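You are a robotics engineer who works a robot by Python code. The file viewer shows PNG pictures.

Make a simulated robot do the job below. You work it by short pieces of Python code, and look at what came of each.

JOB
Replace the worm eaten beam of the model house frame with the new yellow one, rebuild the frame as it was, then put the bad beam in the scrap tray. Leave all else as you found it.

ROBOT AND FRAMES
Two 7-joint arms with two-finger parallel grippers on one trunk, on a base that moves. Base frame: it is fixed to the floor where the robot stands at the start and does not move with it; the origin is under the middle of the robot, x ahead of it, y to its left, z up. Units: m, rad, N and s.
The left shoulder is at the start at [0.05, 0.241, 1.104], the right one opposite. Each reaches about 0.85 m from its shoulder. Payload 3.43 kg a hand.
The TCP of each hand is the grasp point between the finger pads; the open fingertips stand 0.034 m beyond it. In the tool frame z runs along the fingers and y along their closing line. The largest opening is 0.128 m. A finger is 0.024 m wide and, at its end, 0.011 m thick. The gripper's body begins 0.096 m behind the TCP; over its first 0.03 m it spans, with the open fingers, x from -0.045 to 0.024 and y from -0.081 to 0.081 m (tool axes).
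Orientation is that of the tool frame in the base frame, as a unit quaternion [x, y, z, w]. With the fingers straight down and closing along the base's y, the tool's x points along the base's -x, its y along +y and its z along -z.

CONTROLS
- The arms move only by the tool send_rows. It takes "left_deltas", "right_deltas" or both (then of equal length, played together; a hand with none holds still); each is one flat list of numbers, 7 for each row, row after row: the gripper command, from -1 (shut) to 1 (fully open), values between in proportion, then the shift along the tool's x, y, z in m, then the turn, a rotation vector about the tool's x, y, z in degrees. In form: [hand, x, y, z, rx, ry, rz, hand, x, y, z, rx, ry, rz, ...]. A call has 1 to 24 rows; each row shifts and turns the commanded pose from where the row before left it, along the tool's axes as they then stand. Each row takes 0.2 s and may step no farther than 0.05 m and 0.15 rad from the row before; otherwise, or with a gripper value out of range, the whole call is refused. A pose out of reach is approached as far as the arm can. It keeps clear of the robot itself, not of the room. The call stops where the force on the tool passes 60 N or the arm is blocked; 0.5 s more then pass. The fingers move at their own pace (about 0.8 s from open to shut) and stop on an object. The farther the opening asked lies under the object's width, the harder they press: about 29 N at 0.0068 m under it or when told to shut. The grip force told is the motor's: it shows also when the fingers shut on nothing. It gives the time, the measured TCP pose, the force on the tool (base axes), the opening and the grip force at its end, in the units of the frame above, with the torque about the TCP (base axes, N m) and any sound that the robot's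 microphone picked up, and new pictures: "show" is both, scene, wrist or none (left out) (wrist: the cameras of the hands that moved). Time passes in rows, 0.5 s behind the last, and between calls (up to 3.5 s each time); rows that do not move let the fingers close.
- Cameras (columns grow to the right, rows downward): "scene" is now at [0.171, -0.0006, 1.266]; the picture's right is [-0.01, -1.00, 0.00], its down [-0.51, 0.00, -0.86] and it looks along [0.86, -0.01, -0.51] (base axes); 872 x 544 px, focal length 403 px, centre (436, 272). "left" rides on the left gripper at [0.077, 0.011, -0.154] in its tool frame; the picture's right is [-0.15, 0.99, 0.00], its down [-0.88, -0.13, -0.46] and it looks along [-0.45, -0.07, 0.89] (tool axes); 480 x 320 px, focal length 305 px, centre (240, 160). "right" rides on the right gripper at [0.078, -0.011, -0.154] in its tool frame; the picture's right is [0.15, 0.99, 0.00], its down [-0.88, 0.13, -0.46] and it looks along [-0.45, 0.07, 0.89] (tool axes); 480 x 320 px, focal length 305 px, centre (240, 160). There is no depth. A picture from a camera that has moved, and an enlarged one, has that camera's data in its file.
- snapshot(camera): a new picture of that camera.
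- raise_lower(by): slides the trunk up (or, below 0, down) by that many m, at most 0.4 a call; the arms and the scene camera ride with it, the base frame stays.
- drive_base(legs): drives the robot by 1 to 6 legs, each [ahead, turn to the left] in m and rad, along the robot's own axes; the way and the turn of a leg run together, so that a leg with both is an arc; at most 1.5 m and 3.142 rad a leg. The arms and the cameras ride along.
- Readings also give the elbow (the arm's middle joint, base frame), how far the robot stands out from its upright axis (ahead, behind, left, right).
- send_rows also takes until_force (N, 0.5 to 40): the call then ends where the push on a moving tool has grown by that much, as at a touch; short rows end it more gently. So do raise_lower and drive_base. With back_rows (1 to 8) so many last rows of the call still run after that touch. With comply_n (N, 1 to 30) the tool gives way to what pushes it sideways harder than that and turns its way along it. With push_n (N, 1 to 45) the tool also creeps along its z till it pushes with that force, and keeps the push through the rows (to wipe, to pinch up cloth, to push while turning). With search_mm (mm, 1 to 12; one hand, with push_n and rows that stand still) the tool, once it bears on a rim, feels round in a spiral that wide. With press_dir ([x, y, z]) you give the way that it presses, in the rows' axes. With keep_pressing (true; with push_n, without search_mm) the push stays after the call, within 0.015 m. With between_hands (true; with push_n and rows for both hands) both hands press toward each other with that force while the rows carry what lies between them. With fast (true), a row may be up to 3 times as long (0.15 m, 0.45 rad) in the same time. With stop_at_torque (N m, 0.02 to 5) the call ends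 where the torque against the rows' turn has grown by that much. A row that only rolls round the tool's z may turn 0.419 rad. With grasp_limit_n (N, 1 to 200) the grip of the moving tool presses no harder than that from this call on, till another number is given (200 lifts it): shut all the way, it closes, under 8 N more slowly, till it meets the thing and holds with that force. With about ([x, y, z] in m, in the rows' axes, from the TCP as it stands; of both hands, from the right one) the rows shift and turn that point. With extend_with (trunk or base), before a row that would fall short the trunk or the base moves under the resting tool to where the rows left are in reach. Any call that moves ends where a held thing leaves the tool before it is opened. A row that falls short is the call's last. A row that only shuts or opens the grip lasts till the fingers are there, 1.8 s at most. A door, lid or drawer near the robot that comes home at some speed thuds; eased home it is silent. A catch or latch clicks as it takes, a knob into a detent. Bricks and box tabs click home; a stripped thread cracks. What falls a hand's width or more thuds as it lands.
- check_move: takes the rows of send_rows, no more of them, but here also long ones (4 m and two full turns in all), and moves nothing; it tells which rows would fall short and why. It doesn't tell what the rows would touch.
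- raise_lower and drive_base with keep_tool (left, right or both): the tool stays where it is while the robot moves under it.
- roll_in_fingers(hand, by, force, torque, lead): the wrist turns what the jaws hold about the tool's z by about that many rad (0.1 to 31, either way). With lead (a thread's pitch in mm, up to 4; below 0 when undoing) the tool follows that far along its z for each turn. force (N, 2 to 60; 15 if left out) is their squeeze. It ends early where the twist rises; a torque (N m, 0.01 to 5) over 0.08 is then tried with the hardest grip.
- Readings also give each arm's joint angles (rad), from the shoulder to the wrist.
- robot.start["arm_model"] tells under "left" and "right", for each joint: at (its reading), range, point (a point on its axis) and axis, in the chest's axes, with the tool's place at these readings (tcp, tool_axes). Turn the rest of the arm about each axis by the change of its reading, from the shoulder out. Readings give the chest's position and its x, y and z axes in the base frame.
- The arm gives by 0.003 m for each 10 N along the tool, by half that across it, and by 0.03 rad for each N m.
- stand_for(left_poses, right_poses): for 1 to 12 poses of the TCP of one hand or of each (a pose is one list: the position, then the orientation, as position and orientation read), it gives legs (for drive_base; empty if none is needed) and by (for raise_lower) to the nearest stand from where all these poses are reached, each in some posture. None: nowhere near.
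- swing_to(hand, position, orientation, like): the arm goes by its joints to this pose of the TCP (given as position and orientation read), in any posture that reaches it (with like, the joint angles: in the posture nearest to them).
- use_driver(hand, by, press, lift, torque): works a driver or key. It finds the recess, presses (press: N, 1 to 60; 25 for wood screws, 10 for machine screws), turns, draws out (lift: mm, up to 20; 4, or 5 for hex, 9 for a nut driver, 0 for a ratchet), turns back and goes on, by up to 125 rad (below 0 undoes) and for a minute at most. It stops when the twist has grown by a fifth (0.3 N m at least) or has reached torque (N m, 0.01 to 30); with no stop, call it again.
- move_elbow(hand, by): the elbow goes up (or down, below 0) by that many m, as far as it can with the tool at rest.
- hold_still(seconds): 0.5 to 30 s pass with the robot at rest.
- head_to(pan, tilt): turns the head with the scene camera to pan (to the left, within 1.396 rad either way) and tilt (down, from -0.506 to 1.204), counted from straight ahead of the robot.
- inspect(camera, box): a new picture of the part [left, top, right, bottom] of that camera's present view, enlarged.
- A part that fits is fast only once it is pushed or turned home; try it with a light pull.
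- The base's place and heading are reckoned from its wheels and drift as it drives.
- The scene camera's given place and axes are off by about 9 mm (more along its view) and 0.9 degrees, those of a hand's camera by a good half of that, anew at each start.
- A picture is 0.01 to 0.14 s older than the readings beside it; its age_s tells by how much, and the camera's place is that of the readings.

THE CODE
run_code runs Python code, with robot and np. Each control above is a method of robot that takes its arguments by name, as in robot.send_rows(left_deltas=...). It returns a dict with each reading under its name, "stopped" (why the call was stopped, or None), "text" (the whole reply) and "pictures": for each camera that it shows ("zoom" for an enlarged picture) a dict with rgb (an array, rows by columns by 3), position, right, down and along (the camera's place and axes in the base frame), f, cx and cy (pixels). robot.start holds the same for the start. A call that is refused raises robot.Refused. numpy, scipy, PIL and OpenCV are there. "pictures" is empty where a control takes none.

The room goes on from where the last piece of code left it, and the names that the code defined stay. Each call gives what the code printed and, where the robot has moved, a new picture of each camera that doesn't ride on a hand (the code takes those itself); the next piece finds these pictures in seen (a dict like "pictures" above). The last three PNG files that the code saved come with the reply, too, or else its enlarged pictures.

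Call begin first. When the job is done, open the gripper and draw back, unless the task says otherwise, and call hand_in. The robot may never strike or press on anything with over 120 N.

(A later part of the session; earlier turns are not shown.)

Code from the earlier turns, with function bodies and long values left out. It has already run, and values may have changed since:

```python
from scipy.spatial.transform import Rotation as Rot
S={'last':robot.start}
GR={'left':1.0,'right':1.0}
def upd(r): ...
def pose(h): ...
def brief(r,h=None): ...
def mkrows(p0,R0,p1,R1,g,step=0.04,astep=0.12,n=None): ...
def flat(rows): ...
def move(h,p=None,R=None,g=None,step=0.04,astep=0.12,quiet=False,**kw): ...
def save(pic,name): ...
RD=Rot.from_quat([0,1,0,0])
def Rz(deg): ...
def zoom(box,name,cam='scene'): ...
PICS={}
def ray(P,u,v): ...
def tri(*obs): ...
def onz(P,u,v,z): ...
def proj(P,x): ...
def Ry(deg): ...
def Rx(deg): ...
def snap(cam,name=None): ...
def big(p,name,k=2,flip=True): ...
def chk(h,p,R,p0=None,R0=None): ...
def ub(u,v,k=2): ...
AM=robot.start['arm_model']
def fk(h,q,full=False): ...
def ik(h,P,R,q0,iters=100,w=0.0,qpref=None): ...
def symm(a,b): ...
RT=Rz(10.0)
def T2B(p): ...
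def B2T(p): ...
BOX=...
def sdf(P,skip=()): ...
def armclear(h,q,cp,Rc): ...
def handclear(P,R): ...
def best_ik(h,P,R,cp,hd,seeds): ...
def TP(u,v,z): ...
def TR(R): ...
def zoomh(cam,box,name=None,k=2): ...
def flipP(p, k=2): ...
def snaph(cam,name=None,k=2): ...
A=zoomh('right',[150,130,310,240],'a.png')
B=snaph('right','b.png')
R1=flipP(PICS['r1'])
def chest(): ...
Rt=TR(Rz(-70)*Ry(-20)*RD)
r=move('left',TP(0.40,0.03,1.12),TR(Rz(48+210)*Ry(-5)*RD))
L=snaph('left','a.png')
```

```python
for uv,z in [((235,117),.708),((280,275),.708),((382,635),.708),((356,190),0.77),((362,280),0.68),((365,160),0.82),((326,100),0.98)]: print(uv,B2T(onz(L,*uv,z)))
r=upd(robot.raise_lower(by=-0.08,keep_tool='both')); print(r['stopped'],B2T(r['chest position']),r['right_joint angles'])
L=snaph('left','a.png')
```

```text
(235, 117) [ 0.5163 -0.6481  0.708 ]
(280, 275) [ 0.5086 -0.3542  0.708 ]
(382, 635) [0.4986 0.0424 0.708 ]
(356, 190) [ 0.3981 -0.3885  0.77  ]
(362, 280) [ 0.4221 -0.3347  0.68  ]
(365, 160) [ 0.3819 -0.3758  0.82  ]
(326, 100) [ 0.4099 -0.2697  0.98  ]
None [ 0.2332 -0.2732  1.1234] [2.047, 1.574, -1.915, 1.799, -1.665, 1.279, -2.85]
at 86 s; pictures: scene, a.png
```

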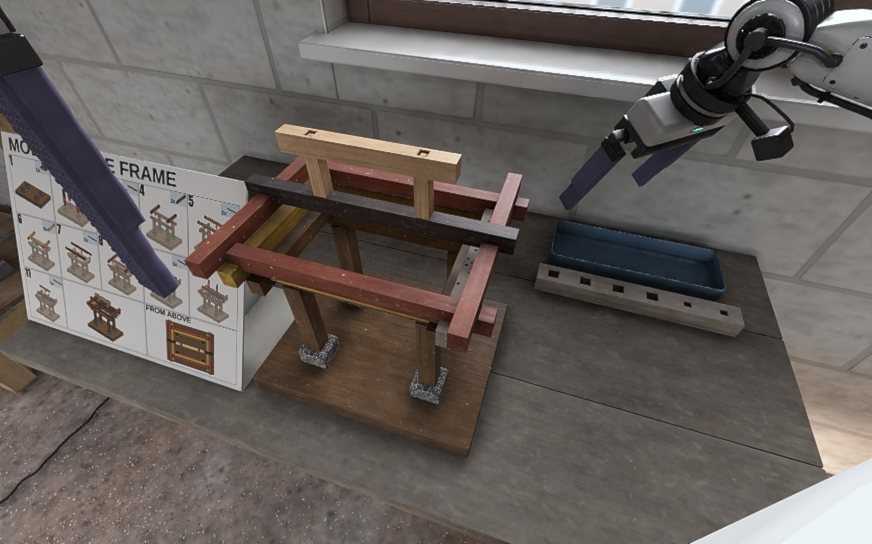

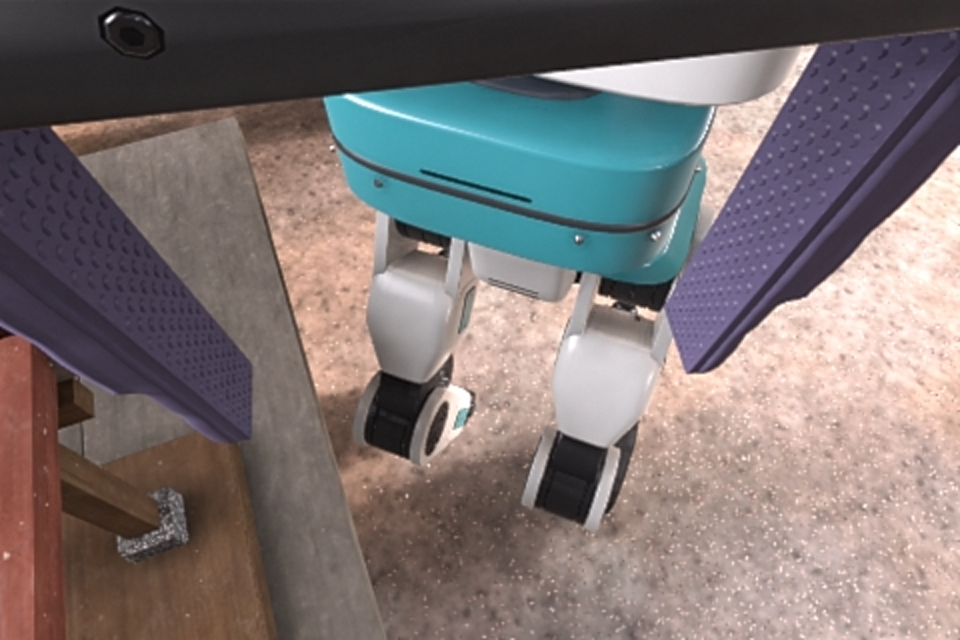

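```python
r=upd(robot.drive_base(legs=[[0.05,0]],keep_tool='right')); print(r['stopped'],B2T(r['chest position']),r['robot x, y, heading'])
L=snaph('left','b.png')
def grip(h,g,n=1,**kw):
    GR[h]=g
    r=upd(robot.send_rows(**{h+'_deltas':[g,0,0,0,0,0,0]*n},**kw));return r
r=grip('right',-1); brief(r,'right')
A=snaph('right','a.png')
HANDPTS=np.array([[x,y,z] for x in(-0.045,0.024) for y in(-0.07,0,0.07) for z in(-0.096,-0.16)]+[[0.105,y,z] for y in(-0.04,0.04) for z in(-0.13,-0.19)])
def pathcheck(h,wps,verbose=True):
    cp,Rc=chest();q=np.array(S['last'][h+'_joint angles']);p0,R0=pose(h);rg=np.array(AM[h]['range'])
    for p1,R1 in wps:
        worst=(9,'');wh=(9,'');emax=0;mm=9
        rv=(R0.inv()*R1).as_rotvec()
        for s in np.linspace(0,1,9)[1:]:
            P=p0+(np.array(p1)-p0)*s;R=R0*Rot.from_rotvec(rv*s)
            q,e=ik(h,Rc.inv().apply(P-cp),Rc.inv()*R,q,iters=30);emax=max(emax,e)
            worst=min(worst,armclear(h,q,B2T(cp),RT.inv()*Rc));wh=min(wh,handclear(B2T(P),RT.inv()*R))
        if verbose: print('to',B2T(p1),'arm %.3f %s hand %.3f %s ikerr %.4f'%(*worst,*wh,emax),q.round(2))
        p0,R0=np.array(p1),R1
def tipP(tip,R): return TP(*tip)-R.apply([0,0,0.034])
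Rd=TR(Rz(40)*Ry(-42)*RD)
Rd2=TR(Rz(55)*Ry(-42)*RD)
pathcheck('right',[(tipP([1.03,-0.15,0.80],Rd),Rd),(tipP([1.10,-0.105,0.74],Rd),Rd),(tipP([0.97,-0.16,0.74],Rd2),Rd2)])
```

```text
None [ 0.2664 -0.236   1.1187] [0.3041, -0.1865, 1.005]
right p [0.9544, -0.1079, 0.9503] q [-0.449, 0.867, 0.1, 0.192] F [0.2, 1.0, 0.0] M [0.0, 0.02, -0.02] open 0.0 gf 22.5
stopped: None clock 88.5
to [ 1.0126 -0.1646  0.8253] arm 0.056 frame hand 0.042 sill ikerr 0.0000 [ 1.76  1.37 -2.17  1.67 -2.14  0.54 -2.32]
to [ 1.0826 -0.1196  0.7653] arm 0.044 sill hand 0.024 wall ikerr 0.0000 [ 1.56  1.02 -2.23  1.15 -1.73  0.27 -2.57]
to [ 0.957  -0.1786  0.7653] arm 0.055 sill hand 0.037 wall ikerr 0.0000 [ 1.67  1.44 -2.28  1.71 -2.1   0.27 -2.58]
at 89 s; pictures: scene, b.png, a.png
```

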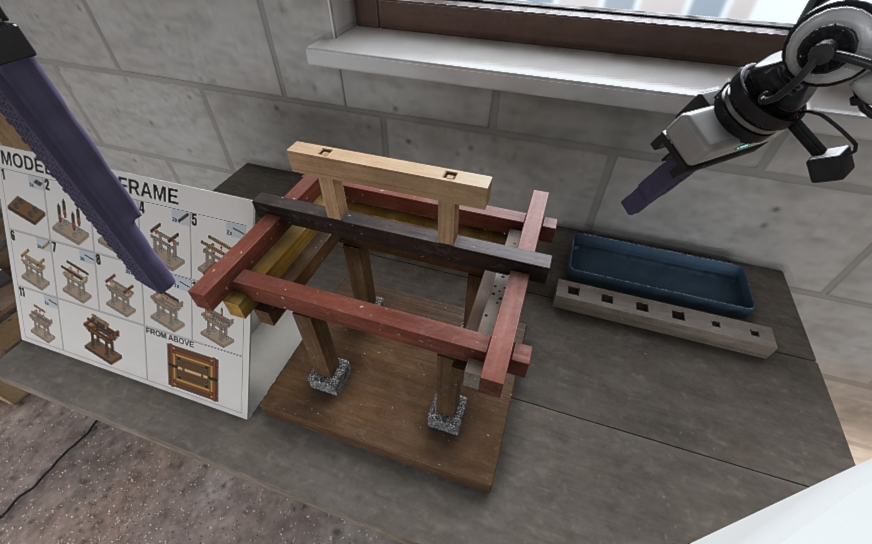

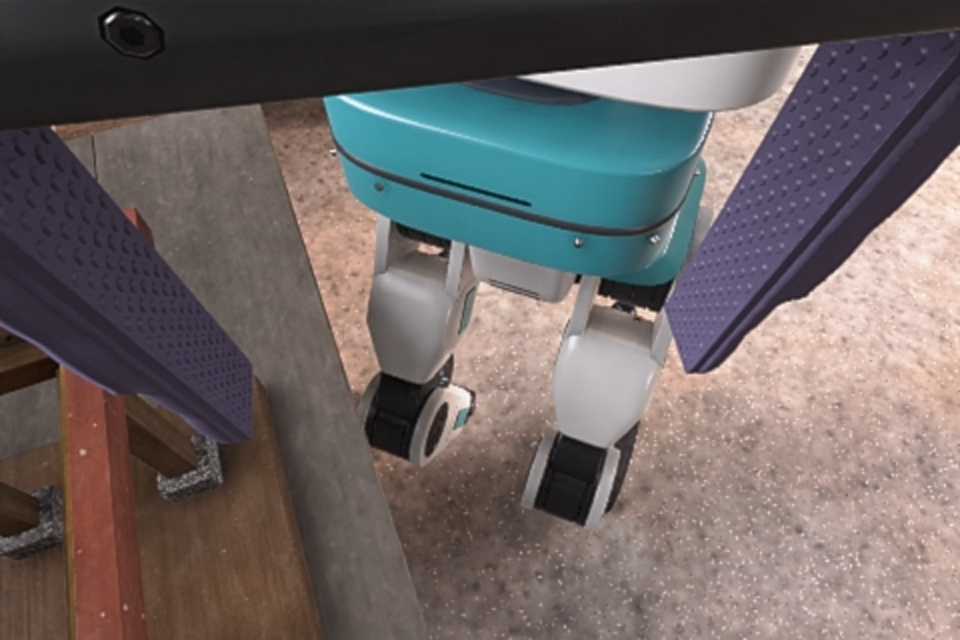

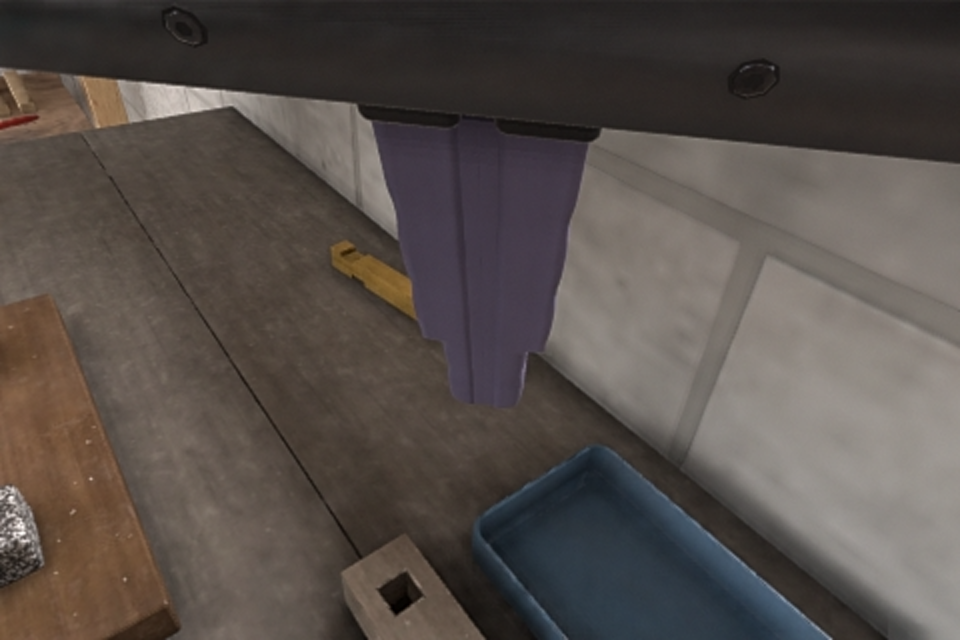

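```python
P,R=pose('right')
for y in (-0.011,0,0.011): print(proj(A,P+R.apply([0.012,y,0.034])))
r=move('right',tipP([1.02,-0.17,0.82],Rd),Rd,step=0.03,astep=0.08)
A=snaph('right','a.png')
r=move('right',tipP([1.07,-0.135,0.78],Rd),Rd,step=0.02,until_force=8); print(r['right_joint angles'],B2T(r['right_elbow']))
B=snaph('right','b.png')
```

```text
[508.5043 402.2216]
[474.9611 397.4965]
[441.664  392.8061]
right p [1.0176, -0.0049, 0.8472] q [-0.394, 0.846, 0.151, 0.327] F [0.9, 0.3, -0.6] M [0.02, 0.02, 0.02] open 0.0 gf 22.6
stopped: None clock 90.2
right p [1.0658, 0.033, 0.8044] q [-0.394, 0.846, 0.151, 0.327] F [-0.2, -0.1, -0.3] M [-0.02, -0.03, 0.03] open 0.0 gf 22.7
stopped: None clock 93.6
[1.63, 1.239, -2.112, 1.426, -1.969, 0.426, -2.464] [ 0.7692 -0.4657  1.1163]
at 94 s; pictures: scene, a.png, b.png
```

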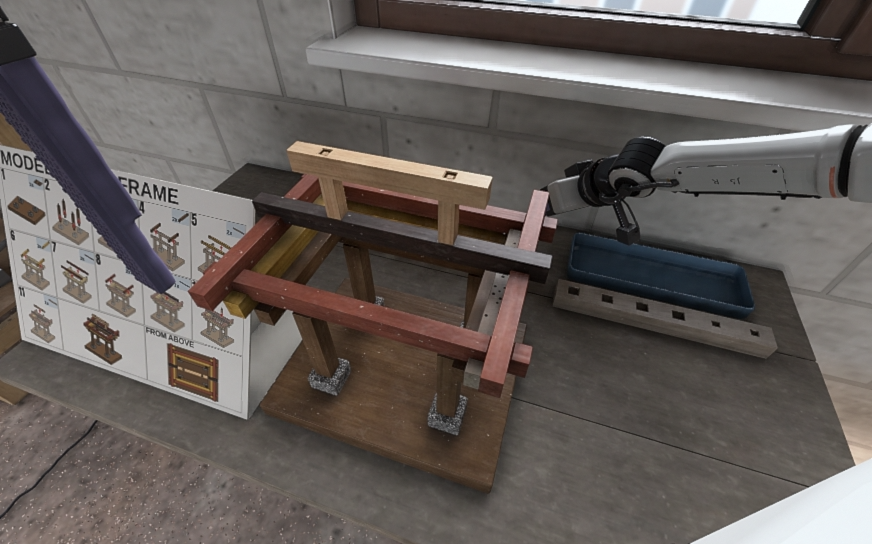

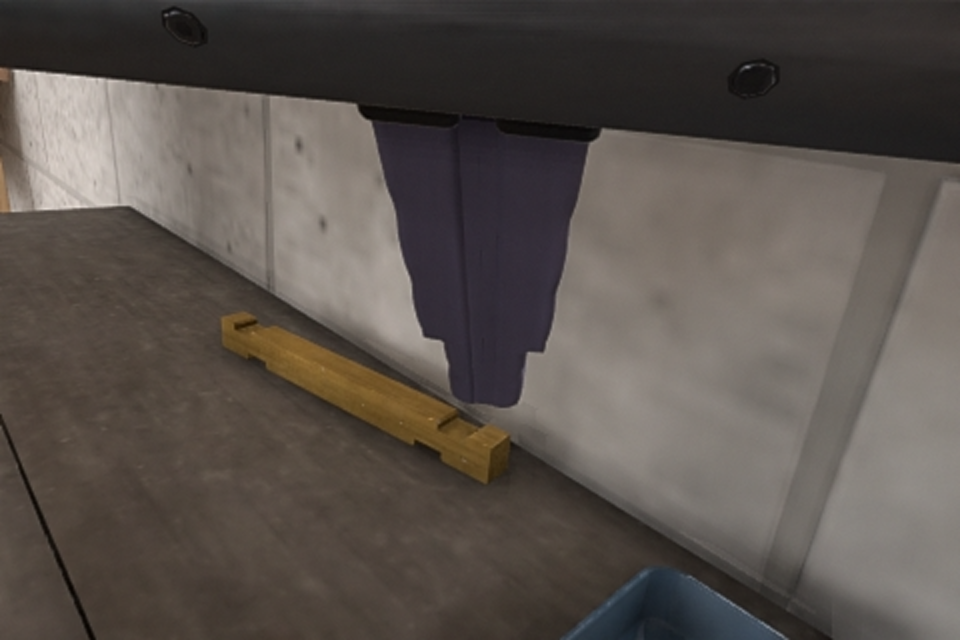

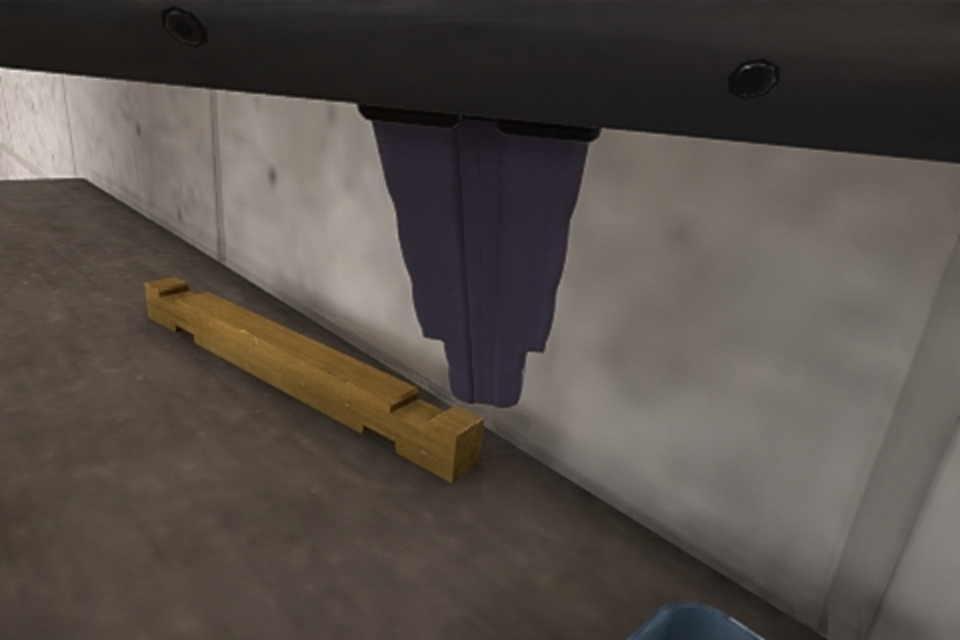

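```python
for n,a,b in [('RTF',(491,449),(458,435)),('RTB',(510,436),(484,419)),('RBF',(487,483),(451,483)),('LTF',(221,318),(144,283))]:
    x,e=tri((A,*a),(B,*b));print(n,B2T(x),e, B2T(onz(A,a[0]-11,a[1]-7,0.737)),B2T(onz(B,b[0]-11,b[1]-7,0.737)))
for uv in [(222,262),(500,437),(800,615)]: print(B2T(onz(B,uv[0]-11,uv[1]-7,0.711)))
def edgeP(tip,R): return TP(*tip)-R.apply([0.012,0,0.034])
r=move('right',edgeP([1.09,-0.092,0.755],Rd),Rd,step=0.01,until_force=4)
C=snaph('right','a.png')
```

```text
RTF [ 1.0689 -0.1333  0.7515] [0.0008, 0.0008] [ 1.0845 -0.1113  0.737 ] [ 1.0865 -0.1094  0.737 ]
RTB [ 1.0784 -0.1359  0.7562] [0.0007, 0.0007] [ 1.1019 -0.108   0.737 ] [ 1.1042 -0.1059  0.737 ]
RBF [ 1.065  -0.1366  0.7356] [0.0003, 0.0003] [ 1.0627 -0.1312  0.737 ] [ 1.0634 -0.1323  0.737 ]
LTF [1.0357 0.0903 0.7461] [0.0005, 0.0005] [1.0424 0.1273 0.737 ] [1.0424 0.1345 0.737 ]
[1.1323 0.2463 0.711 ]
[ 1.132  -0.0912  0.711 ]
[ 1.1369 -0.233   0.711 ]
right p [1.0767, 0.0879, 0.7876] q [-0.394, 0.847, 0.151, 0.323] F [-0.1, -0.3, -1.1] M [0.02, -0.01, 0.01] open 0.0 gf 22.8
stopped: None clock 96.7
at 97 s; pictures: scene, a.png
```

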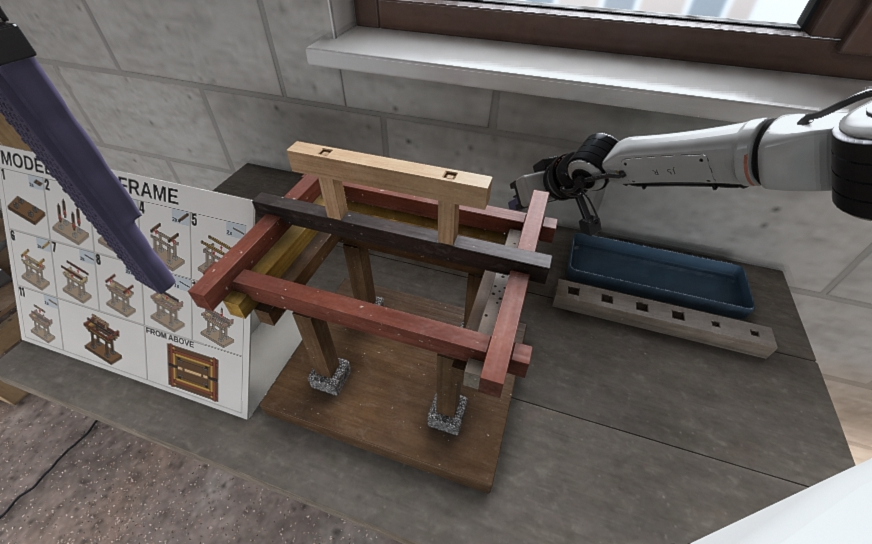

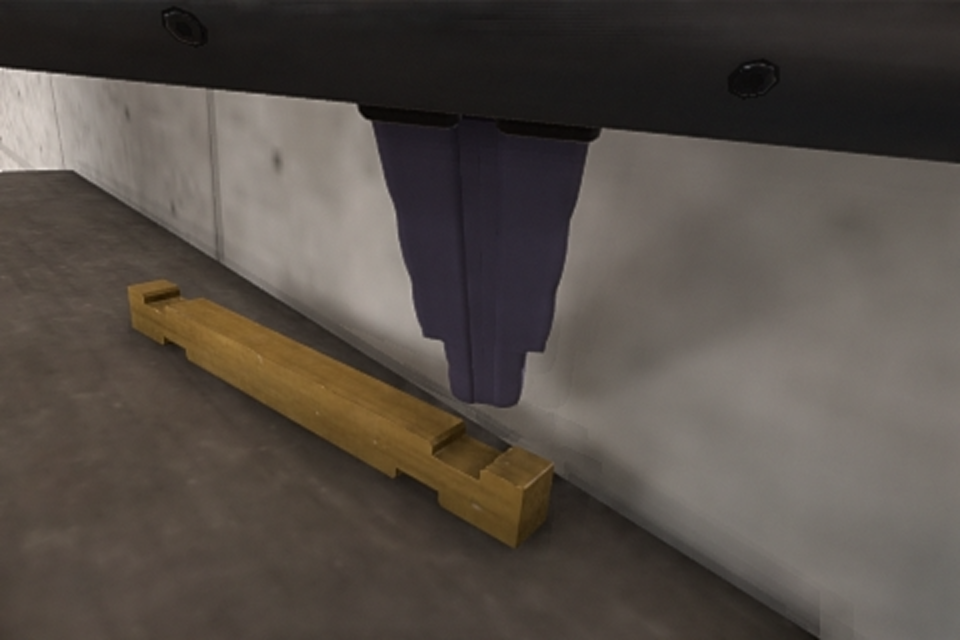

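```python
for n,a,b in [('RTF',(524,488),(458,435)),('RTB',(554,464),(484,419)),('RBF',(514,548),(451,483)),('LTF',(128,287),(144,283))]:
    x,e=tri((C,*a),(B,*b));print(n,B2T(x),e, B2T(onz(C,a[0]-11,a[1]-7,0.737)))
print('notch rear',B2T(onz(C,485-11,441-7,0.733)))
r=move('right',edgeP([1.094,-0.084,0.752],Rd),Rd,step=0.01,until_force=4)
r=move('right',edgeP([1.094,-0.084,0.722],Rd),Rd,step=0.002,until_force=3)
P,R=pose('right');print(B2T(P+R.apply([0.012,0,0.034])))
C=snaph('right','a.png')
```

```text
RTF [ 1.0799 -0.1219  0.7418] [0.0008, 0.0008] [ 1.0838 -0.1138  0.737 ]
RTB [ 1.0956 -0.1201  0.7427] [0.0007, 0.0007] [ 1.1016 -0.1108  0.737 ]
RBF [ 1.0764 -0.1242  0.723 ] [0.0007, 0.0007] [ 1.0623 -0.1304  0.737 ]
LTF [1.0217 0.0376 0.7641] [0.0003, 0.0003] [1.0395 0.1281 0.737 ]
notch rear [ 1.0969 -0.0827  0.733 ]
right p [1.0851, 0.0972, 0.7859] q [-0.398, 0.844, 0.153, 0.325] F [-0.6, -0.5, 0.0] M [0.02, 0.02, 0.03] open 0.0 gf 22.8
stopped: None clock 97.6
right p [1.0846, 0.0978, 0.7754] q [-0.394, 0.847, 0.152, 0.324] F [-1.2, 0.3, 1.6] M [0.0, 0.01, 0.0] open 0.0 gf 23.5
stopped: stopped in row 9 (right hand): the force on the tool changed by as much as was asked; the commanded pose now lies on the row's line, as far along as the tool got clock 99.9
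[ 1.0956 -0.0831  0.7421]
at 100 s; pictures: scene, a.png
```

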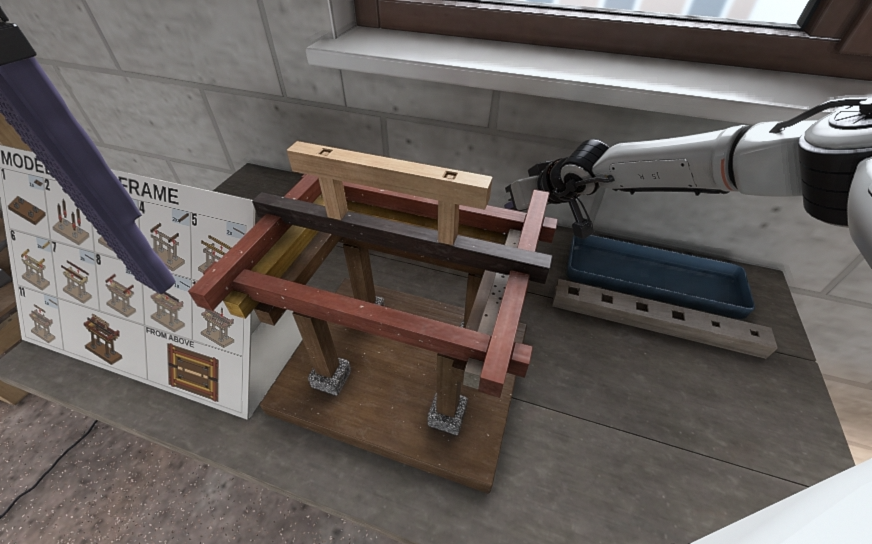

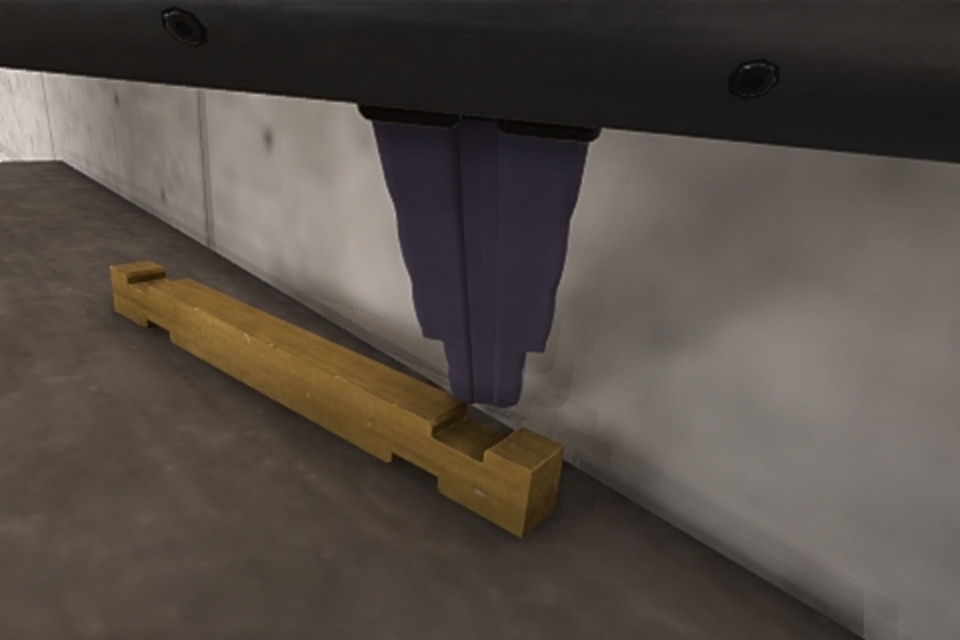

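```python
r=move('right',edgeP([1.094,-0.083,0.748],Rd),Rd,step=0.01,quiet=True)
r=move('right',edgeP([1.091,-0.062,0.748],Rd),Rd,step=0.01,quiet=True)
r=move('right',edgeP([1.091,-0.062,0.735],Rd),Rd,step=0.0015,until_force=3)
P,R=pose('right');print(B2T(P+R.apply([0.012,0,0.034])))
C=snaph('right','a.png')
dn=[float(x) for x in R.inv().apply([0,0,-1])]
r=move('right',P+T2B([-0.021,-0.014,0]),R,step=0.004,push_n=4,press_dir=dn); print(r['text'][:600])
P,R=pose('right');print(B2T(P+R.apply([0.012,0,0.034])))
C=snaph('right','b.png')
```

```text
right p [1.0761, 0.1169, 0.7742] q [-0.394, 0.846, 0.152, 0.326] F [-0.4, -0.1, -0.8] M [0.01, 0.02, 0.04] open 0.0 gf 22.5
stopped: stopped in row 8 (right hand): the force on the tool changed by as much as was asked; the commanded pose now lies on the row's line, as far along as the tool got clock 103.5
[ 1.0907 -0.0628  0.7409]
right p [1.0575, 0.0999, 0.7742] q [-0.393, 0.844, 0.154, 0.331] F [1.1, 1.1, 3.1] M [0.1, -0.1, 0.02] open 0.0 gf 22.5
stopped: None clock 105.3
clock: 105.3
left_position: [0.4155, 0.1437, 1.1214]
left_orientation: [0.721, 0.691, -0.031, 0.033]
left_ft_force: [0.4, 1.2, 0.5]
left_moment: [0.04, 0.0, 0.0]
left_opening: 0.1279
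left_grip_force: 0.0
left_joint angles: [2.665, 0.389, -2.11, 1.775, -0.518, 1.456, 1.545]
left_elbow: [0.1143, 0.1606, 1.3739]
right_position: [1.0575, 0.0999, 0.7742]
right_orientation: [-0.393, 0.844, 0.154, 0.331]
right_ft_force: [1.1, 1.1, 3.1]
right_moment: [0.1, -0.1, 0.02]
right_opening: 0.0
right_grip_force: 22.5
right_joint angles: [1.497, 1.018, -2.058, 1.244, -2.042, 0.389, -2.306]
right_elbow: [0.8443
[ 1.0698 -0.0761  0.7411]
at 105 s; pictures: scene, a.png, b.png
```

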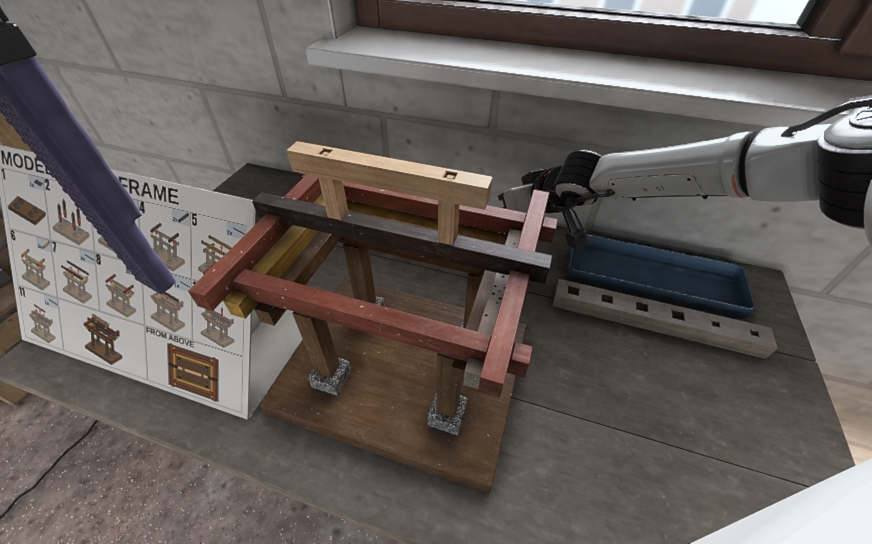

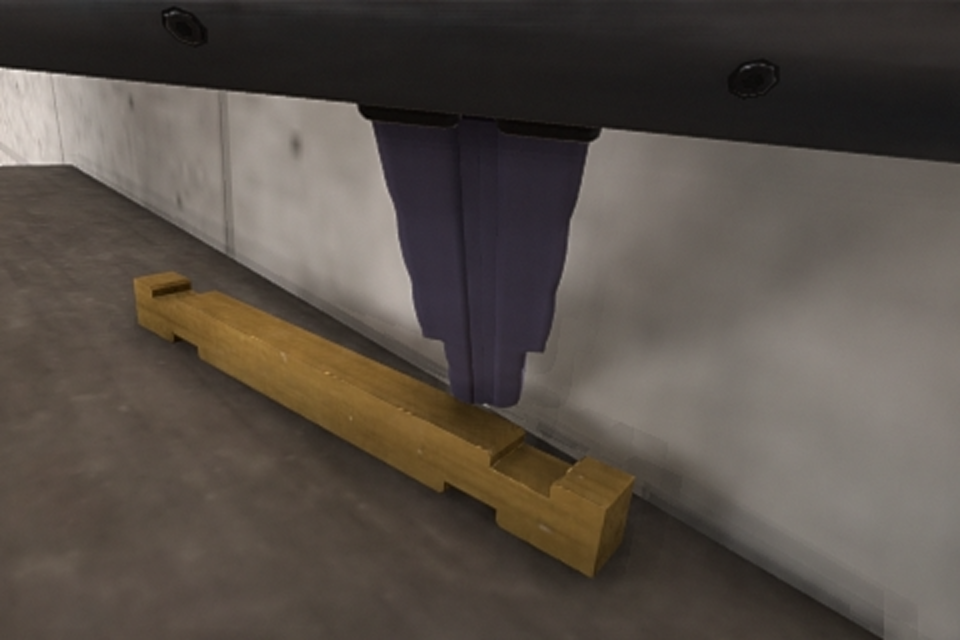

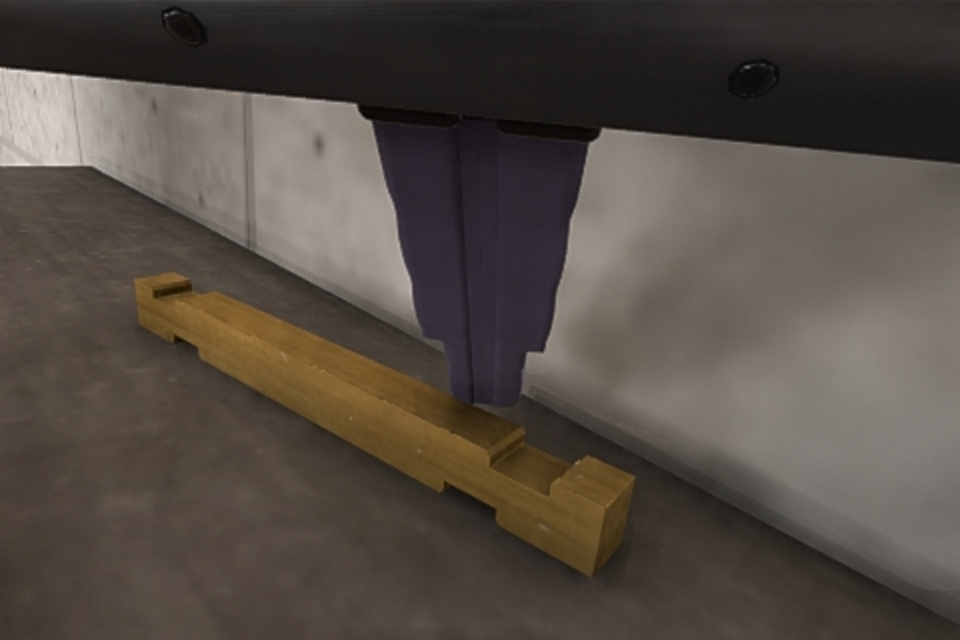

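```python
Rd3=TR(Rz(42)*Ry(-36)*RD);Rd4=TR(Rz(48)*Ry(-29)*RD)
w=[(edgeP([1.03,-0.092,0.741],Rd3),Rd3),(edgeP([0.995,-0.105,0.741],Rd4),Rd4)]
pathcheck('right',w)
P,R=pose('right');dn=[float(x) for x in R.inv().apply([0,0,-1])]
r=move('right',*w[0],step=0.004,push_n=4,press_dir=dn); print(B2T(r['right_elbow']))
C=snaph('right','a.png')
```

```text
to [ 1.0224 -0.0989  0.7756] arm 0.032 frame hand 0.036 frame ikerr 0.0000 [ 1.57  1.08 -2.09  1.38 -1.91  0.52 -2.44]
to [ 0.991  -0.1095  0.7766] arm 0.030 frame hand 0.038 frame ikerr 0.0000 [ 1.62  1.11 -2.09  1.43 -1.71  0.63 -2.69]
right p [1.0261, 0.0804, 0.7758] q [-0.418, 0.854, 0.134, 0.277] F [1.3, 0.5, 3.7] M [0.06, -0.11, -0.01] open 0.0 gf 22.4
stopped: None clock 107.7
[ 0.7835 -0.4154  1.1131]
at 108 s; pictures: scene, a.png
```

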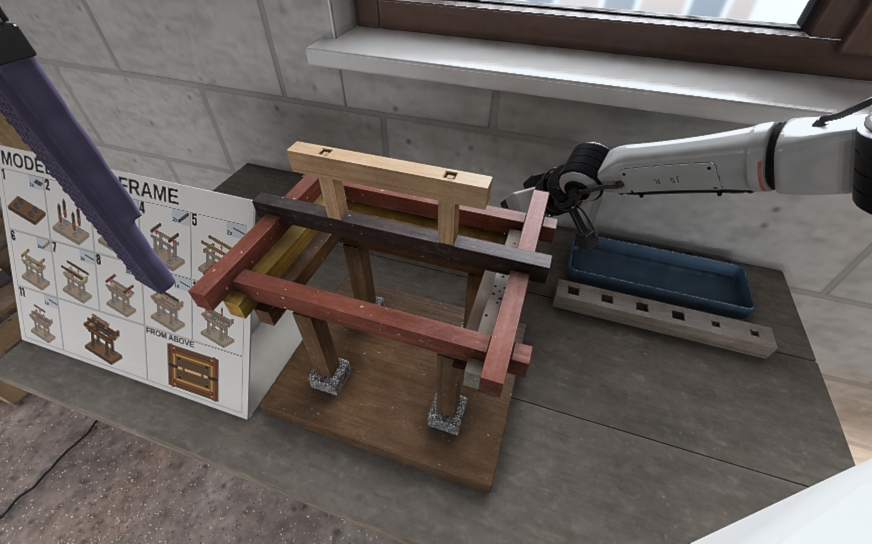

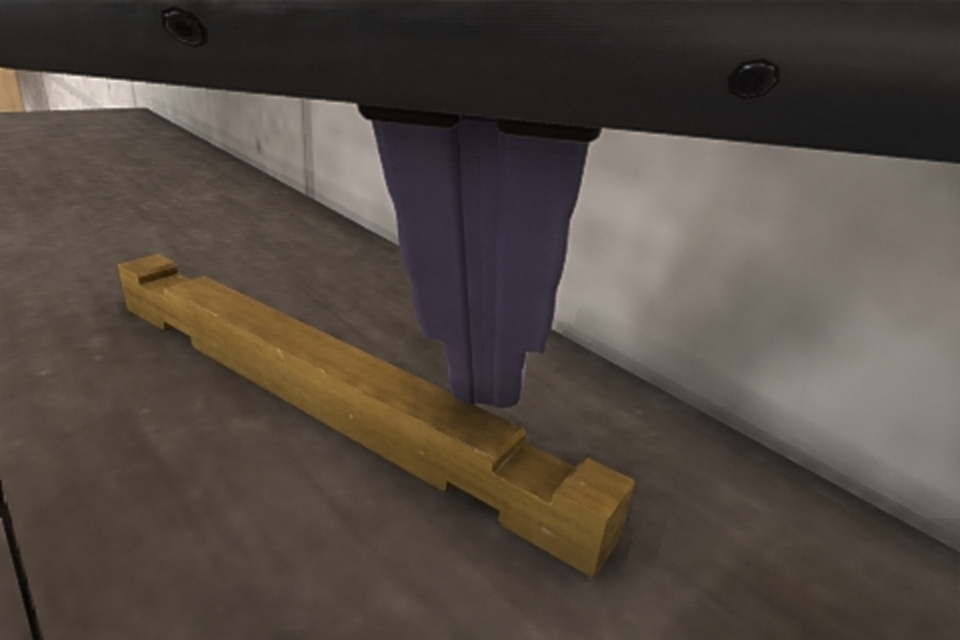

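```python
Rd4=TR(Rz(41)*Ry(-28)*RD)
w=[(edgeP([0.998,-0.115,0.741],Rd4),Rd4)]
pathcheck('right',w)
P,R=pose('right');dn=[float(x) for x in R.inv().apply([0,0,-1])]
r=move('right',*w[0],step=0.004,push_n=4,press_dir=dn); print(B2T(r['right_elbow']))
C=snaph('right','a.png')
r=move('right',edgeP([0.998,-0.12,0.775],Rd4),Rd4,step=0.01)
for az in (70,80,90):
  for fl in (0,):
    Rg=TR(Rz(az)*Ry(-30)*RD*Rz(fl))
    print(az);pathcheck('right',[(TP(0.985,-0.12,0.83),Rg),(TP(0.98,-0.07,0.75),Rg)])
    print(chk('right',TP(0.98,-0.07,0.75),Rg))
```

```text
to [ 0.9939 -0.1185  0.7767] arm 0.025 frame hand 0.029 frame ikerr 0.0000 [ 1.63  1.11 -2.09  1.45 -1.8   0.68 -2.51]
right p [0.9985, 0.0563, 0.7767] q [-0.419, 0.875, 0.105, 0.218] F [0.6, 1.3, 2.8] M [0.08, -0.01, -0.03] open 0.0 gf 22.1
stopped: None clock 110.1
[ 0.7793 -0.4293  1.1188]
right p [0.9997, 0.0503, 0.8094] q [-0.42, 0.876, 0.104, 0.216] F [0.3, -0.7, 0.3] M [-0.01, 0.01, 0.0] open 0.0 gf 23.2
stopped: None clock 111.3
70
to [ 0.985 -0.12   0.83 ] arm 0.035 sill hand 0.012 sill ikerr 0.1319 [ 1.29  1.24 -1.46  1.41 -1.5   0.89 -2.98]
to [ 0.98 -0.07  0.75] arm 0.037 sill hand 0.021 sill ikerr 0.1298 [ 1.12  1.04 -1.42  1.23 -1.57  0.76 -2.98]
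right hand would fall short: row 1 (row 1: joint 7 at its end (1 is at the shoulder); short by 0.032 m and 0.192 rad; another posture of the arm reaches the last pose; with extend_with the robot looks for a place from which the rows are in reach)
80
to [ 0.985 -0.12   0.83 ] arm 0.020 sill hand 0.009 sill ikerr 0.2159 [ 1.01  1.18 -1.06  1.31 -1.5   1.05 -2.98]
to [ 0.98 -0.07  0.75] arm 0.021 sill hand 0.019 sill ikerr 0.2234 [ 0.94  0.98 -1.08  1.13 -1.57  0.93 -2.98]
right hand would fall short: row 1 (row 1: joint 7 at its end (1 is at the shoulder); short by 0.045 m and 0.401 rad; another posture of the arm reaches the last pose; with extend_with the robot looks for a place from which the rows are in reach)
90
to [ 0.985 -0.12   0.83 ] arm 0.003 sill hand 0.009 sill ikerr 0.2920 [ 0.9   1.09 -0.81  1.19 -1.52  1.22 -2.98]
to [ 0.98 -0.07  0.75] arm 0.003 sill hand 0.019 sill ikerr 0.3092 [ 0.89  0.9  -0.9   1.   -1.57  1.08 -2.98]
right hand would fall short: row 1 (row 1: joint 7 at its end (1 is at the shoulder); short by 0.054 m and 0.559 rad; another posture of the arm reaches the last pose; with extend_with the robot looks for a place from which the rows are in reach)
at 111 s; pictures: scene, a.png
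```

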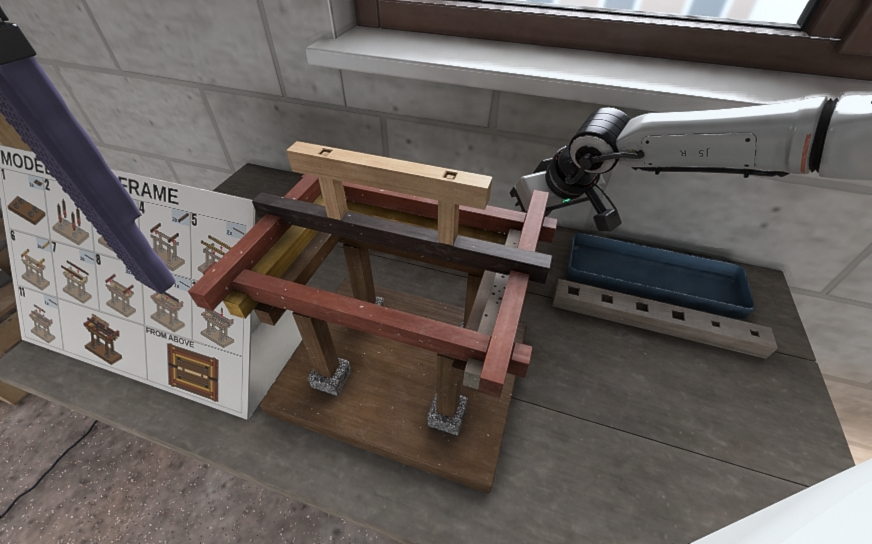

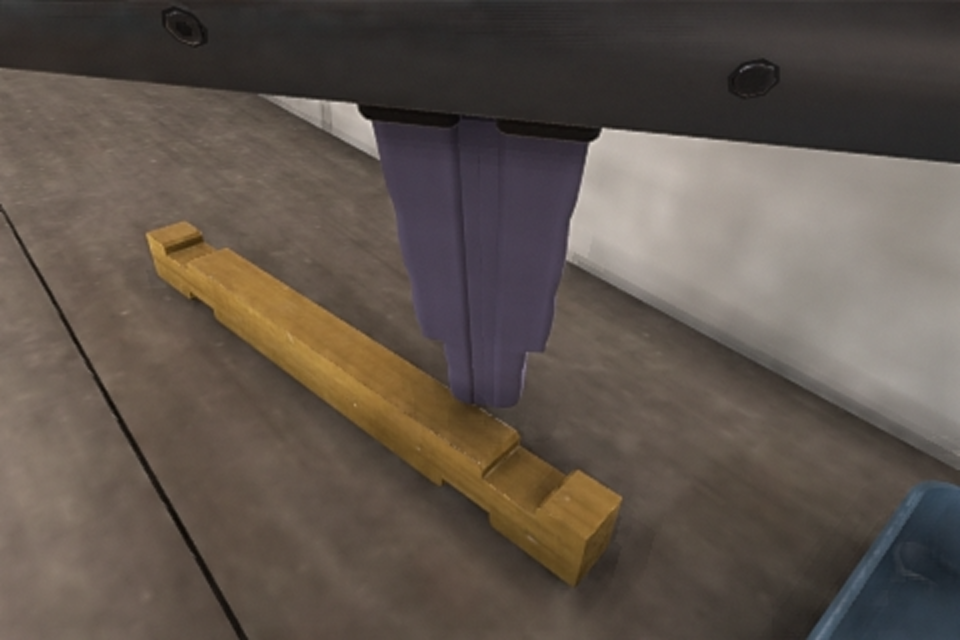

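```python
cs=[B2T(onz(C,u-11,v-7,0.742)) for u,v in [(146,233),(187,221),(585,537),(622,498)]]
for c in cs: print(c)
nb_c=np.mean(cs,0);d=(cs[0]+cs[1]-cs[2]-cs[3])/2;print(nb_c,np.linalg.norm(d),np.degrees(np.arctan2(d[1],d[0])))
Ra=TR(Rz(30)*Ry(-20)*RD);Rb=TR(Rz(-30)*RD);Rg=TR(Rz(95)*Ry(-28)*RD*Rz(180))
w=[(TP(0.96,-0.2,0.86),Rd4),(TP(0.88,-0.32,0.86),Ra),(TP(0.88,-0.32,0.86),Rb),(TP(0.90,-0.29,0.86),Rg),(TP(0.95,-0.2,0.84),Rg),(TP(0.965,-0.12,0.82),Rg),(TP(0.975,-0.075,0.75),Rg)]
pathcheck('right',w)
```

```text
[0.9506 0.0651 0.742 ]
[0.9695 0.0676 0.742 ]
[ 0.9859 -0.1687  0.742 ]
[ 1.0037 -0.1668  0.742 ]
[ 0.9774 -0.0507  0.742 ] 0.23666926003346214 98.44686948022895
to [ 0.96 -0.2   0.86] arm 0.036 frame hand 0.027 frame ikerr 0.0000 [ 1.84  1.48 -2.02  1.8  -1.83  0.96 -2.61]
to [ 0.88 -0.32  0.86] arm 0.056 frame hand 0.041 frame ikerr 0.0000 [ 1.87  1.89 -1.93  2.12 -1.88  1.26 -2.55]
to [ 0.88 -0.32  0.86] arm 0.103 frame hand 0.064 frame ikerr 0.0000 [ 1.9   1.63 -1.95  1.83 -1.6   1.52 -1.58]
to [ 0.9  -0.29  0.86] arm 0.078 sill hand 0.057 sill ikerr 0.0000 [ 1.91  1.77 -2.    1.69 -1.24  1.19 -0.98]
to [ 0.95 -0.2   0.84] arm 0.029 sill hand 0.022 sill ikerr 0.0000 [ 1.83  1.4  -2.11  1.42 -1.06  1.   -1.  ]
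to [ 0.965 -0.12   0.82 ] arm 0.012 sill hand 0.021 sill ikerr 0.0000 [ 1.71  1.14 -2.1   1.23 -0.94  0.9  -0.99]
to [ 0.975 -0.075  0.75 ] arm 0.008 sill hand 0.035 sill ikerr 0.0000 [ 1.47  0.92 -2.04  0.97 -0.8   0.82 -1.12]
at 111 s; pictures: none, as the robot has not moved
```

```python
Rg=TR(Rz(82)*Ry(-30)*RD*Rz(180))
def gw(w): return w/0.064-1
w=[(TP(0.96,-0.2,0.86),Rd4),(TP(0.88,-0.32,0.86),Ra),(TP(0.88,-0.32,0.86),Rb),(TP(0.90,-0.29,0.85),Rg),(TP(0.95,-0.18,0.82),Rg),(TP(0.972,-0.105,0.80),Rg),(TP(0.976,-0.08,0.756),Rg)]
pathcheck('right',w)
for p_,R_ in w[:4]: r=move('right',p_,R_,step=0.03,astep=0.1,quiet=True); print(r['stopped'],r['right_joint angles'])
r=grip('right',gw(0.06))
r=move('right',*w[4],step=0.025); print(r['right_joint angles'],B2T(r['right_elbow']))
C=snaph('right','a.png')
```

```text
to [ 0.96 -0.2   0.86] arm 0.036 frame hand 0.027 frame ikerr 0.0000 [ 1.84  1.48 -2.02  1.8  -1.83  0.96 -2.61]
to [ 0.88 -0.32  0.86] arm 0.056 frame hand 0.041 frame ikerr 0.0000 [ 1.87  1.89 -1.93  2.12 -1.88  1.26 -2.55]
to [ 0.88 -0.32  0.86] arm 0.103 frame hand 0.064 frame ikerr 0.0000 [ 1.9   1.63 -1.95  1.83 -1.6   1.52 -1.58]
to [ 0.9  -0.29  0.85] arm 0.089 sill hand 0.061 frame ikerr 0.0000 [ 1.91  1.84 -2.02  1.79 -1.34  1.05 -0.73]
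to [ 0.95 -0.18  0.82] arm 0.051 sill hand 0.045 sill ikerr 0.0000 [ 1.82  1.4  -2.17  1.52 -1.16  0.78 -0.69]
to [ 0.972 -0.105  0.8  ] arm 0.031 sill hand 0.034 sill ikerr 0.0000 [ 1.69  1.13 -2.15  1.3  -1.02  0.7  -0.71]
to [ 0.976 -0.08   0.756] arm 0.031 sill hand 0.032 sill ikerr 0.0000 [ 1.54  1.01 -2.1   1.16 -0.93  0.63 -0.78]
None [1.815, 1.482, -1.99, 1.805, -1.841, 0.965, -2.599]
None [1.89, 1.894, -1.951, 2.117, -1.885, 1.265, -2.562]
None [1.829, 1.623, -1.888, 1.822, -1.6, 1.518, -1.583]
None [1.916, 1.843, -2.037, 1.777, -1.335, 1.056, -0.747]
right p [0.9681, -0.0111, 0.8223] q [0.672, 0.693, 0.181, -0.186] F [-0.8, -0.3, 0.7] M [0.0, 0.01, 0.01] open 0.0602 gf 0.0
stopped: None clock 122.8
[1.777, 1.403, -2.115, 1.518, -1.173, 0.792, -0.684] [ 0.7449 -0.5144  1.1236]
at 123 s; pictures: scene, a.png
```

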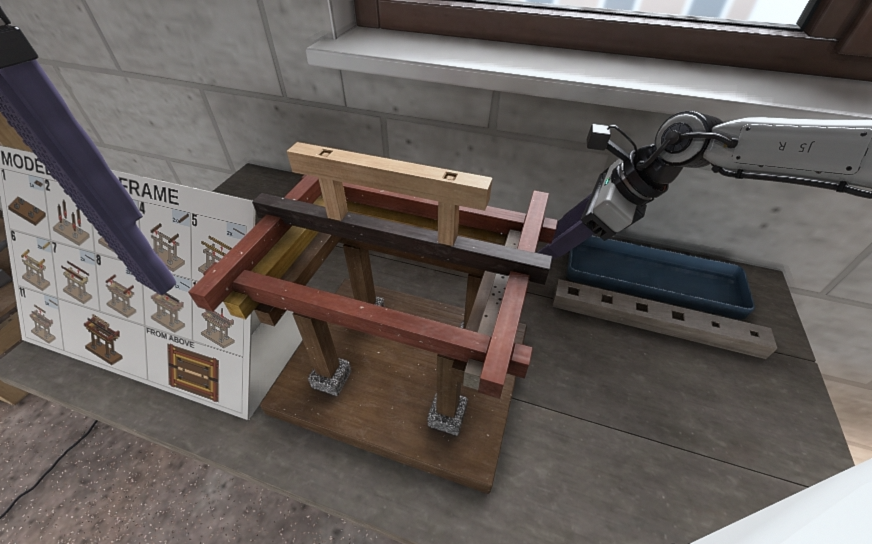

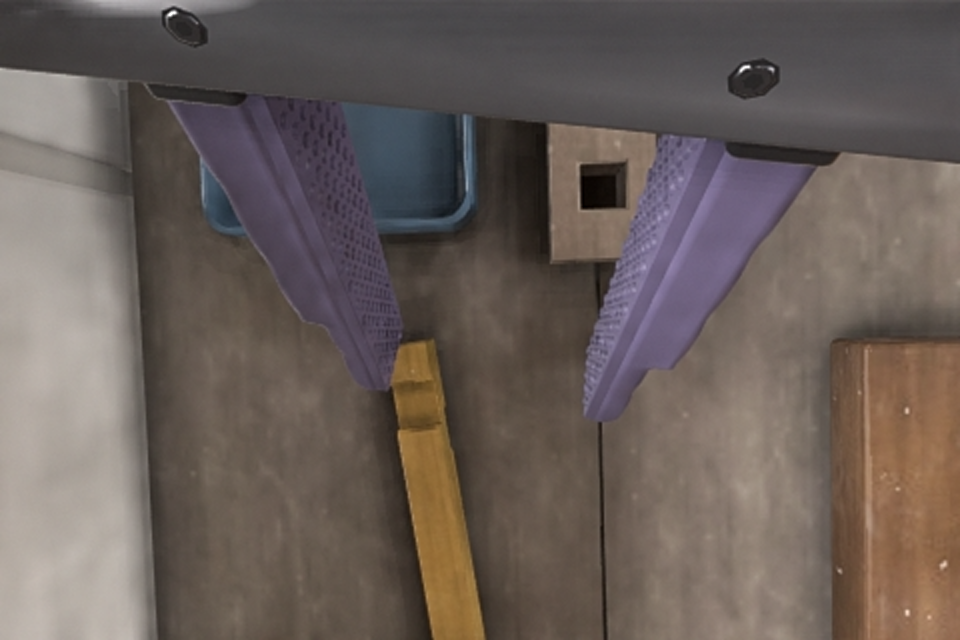

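```python
for uv in [(433,340),(398,430),(446,425),(431,636),(482,636)]: print(B2T(onz(C,uv[0]-11,uv[1]-7,0.742)))
r=move('right',TP(0.975,-0.085,0.795),Rg,step=0.015,until_force=6)
C=snaph('right','a.png')
r=move('right',TP(0.976,-0.075,0.757),Rg,step=0.005,until_force=4)
C2=snaph('right','b.png')
```

```text
[ 0.9819 -0.1729  0.742 ]
[ 0.9975 -0.1352  0.742 ]
[ 0.9771 -0.1373  0.742 ]
[ 0.9853 -0.0466  0.742 ]
[ 0.9635 -0.0472  0.742 ]
right p [0.9746, 0.0867, 0.7919] q [0.669, 0.696, 0.181, -0.188] F [0.5, 0.0, -0.3] M [-0.01, 0.01, -0.03] open 0.0602 gf 0.1
stopped: None clock 127.3
right p [0.9748, 0.0947, 0.7571] q [0.672, 0.694, 0.18, -0.185] F [-0.2, 0.5, 0.5] M [-0.02, 0.01, -0.01] open 0.0602 gf 0.1
stopped: None clock 129.2
at 129 s; pictures: scene, a.png, b.png
```

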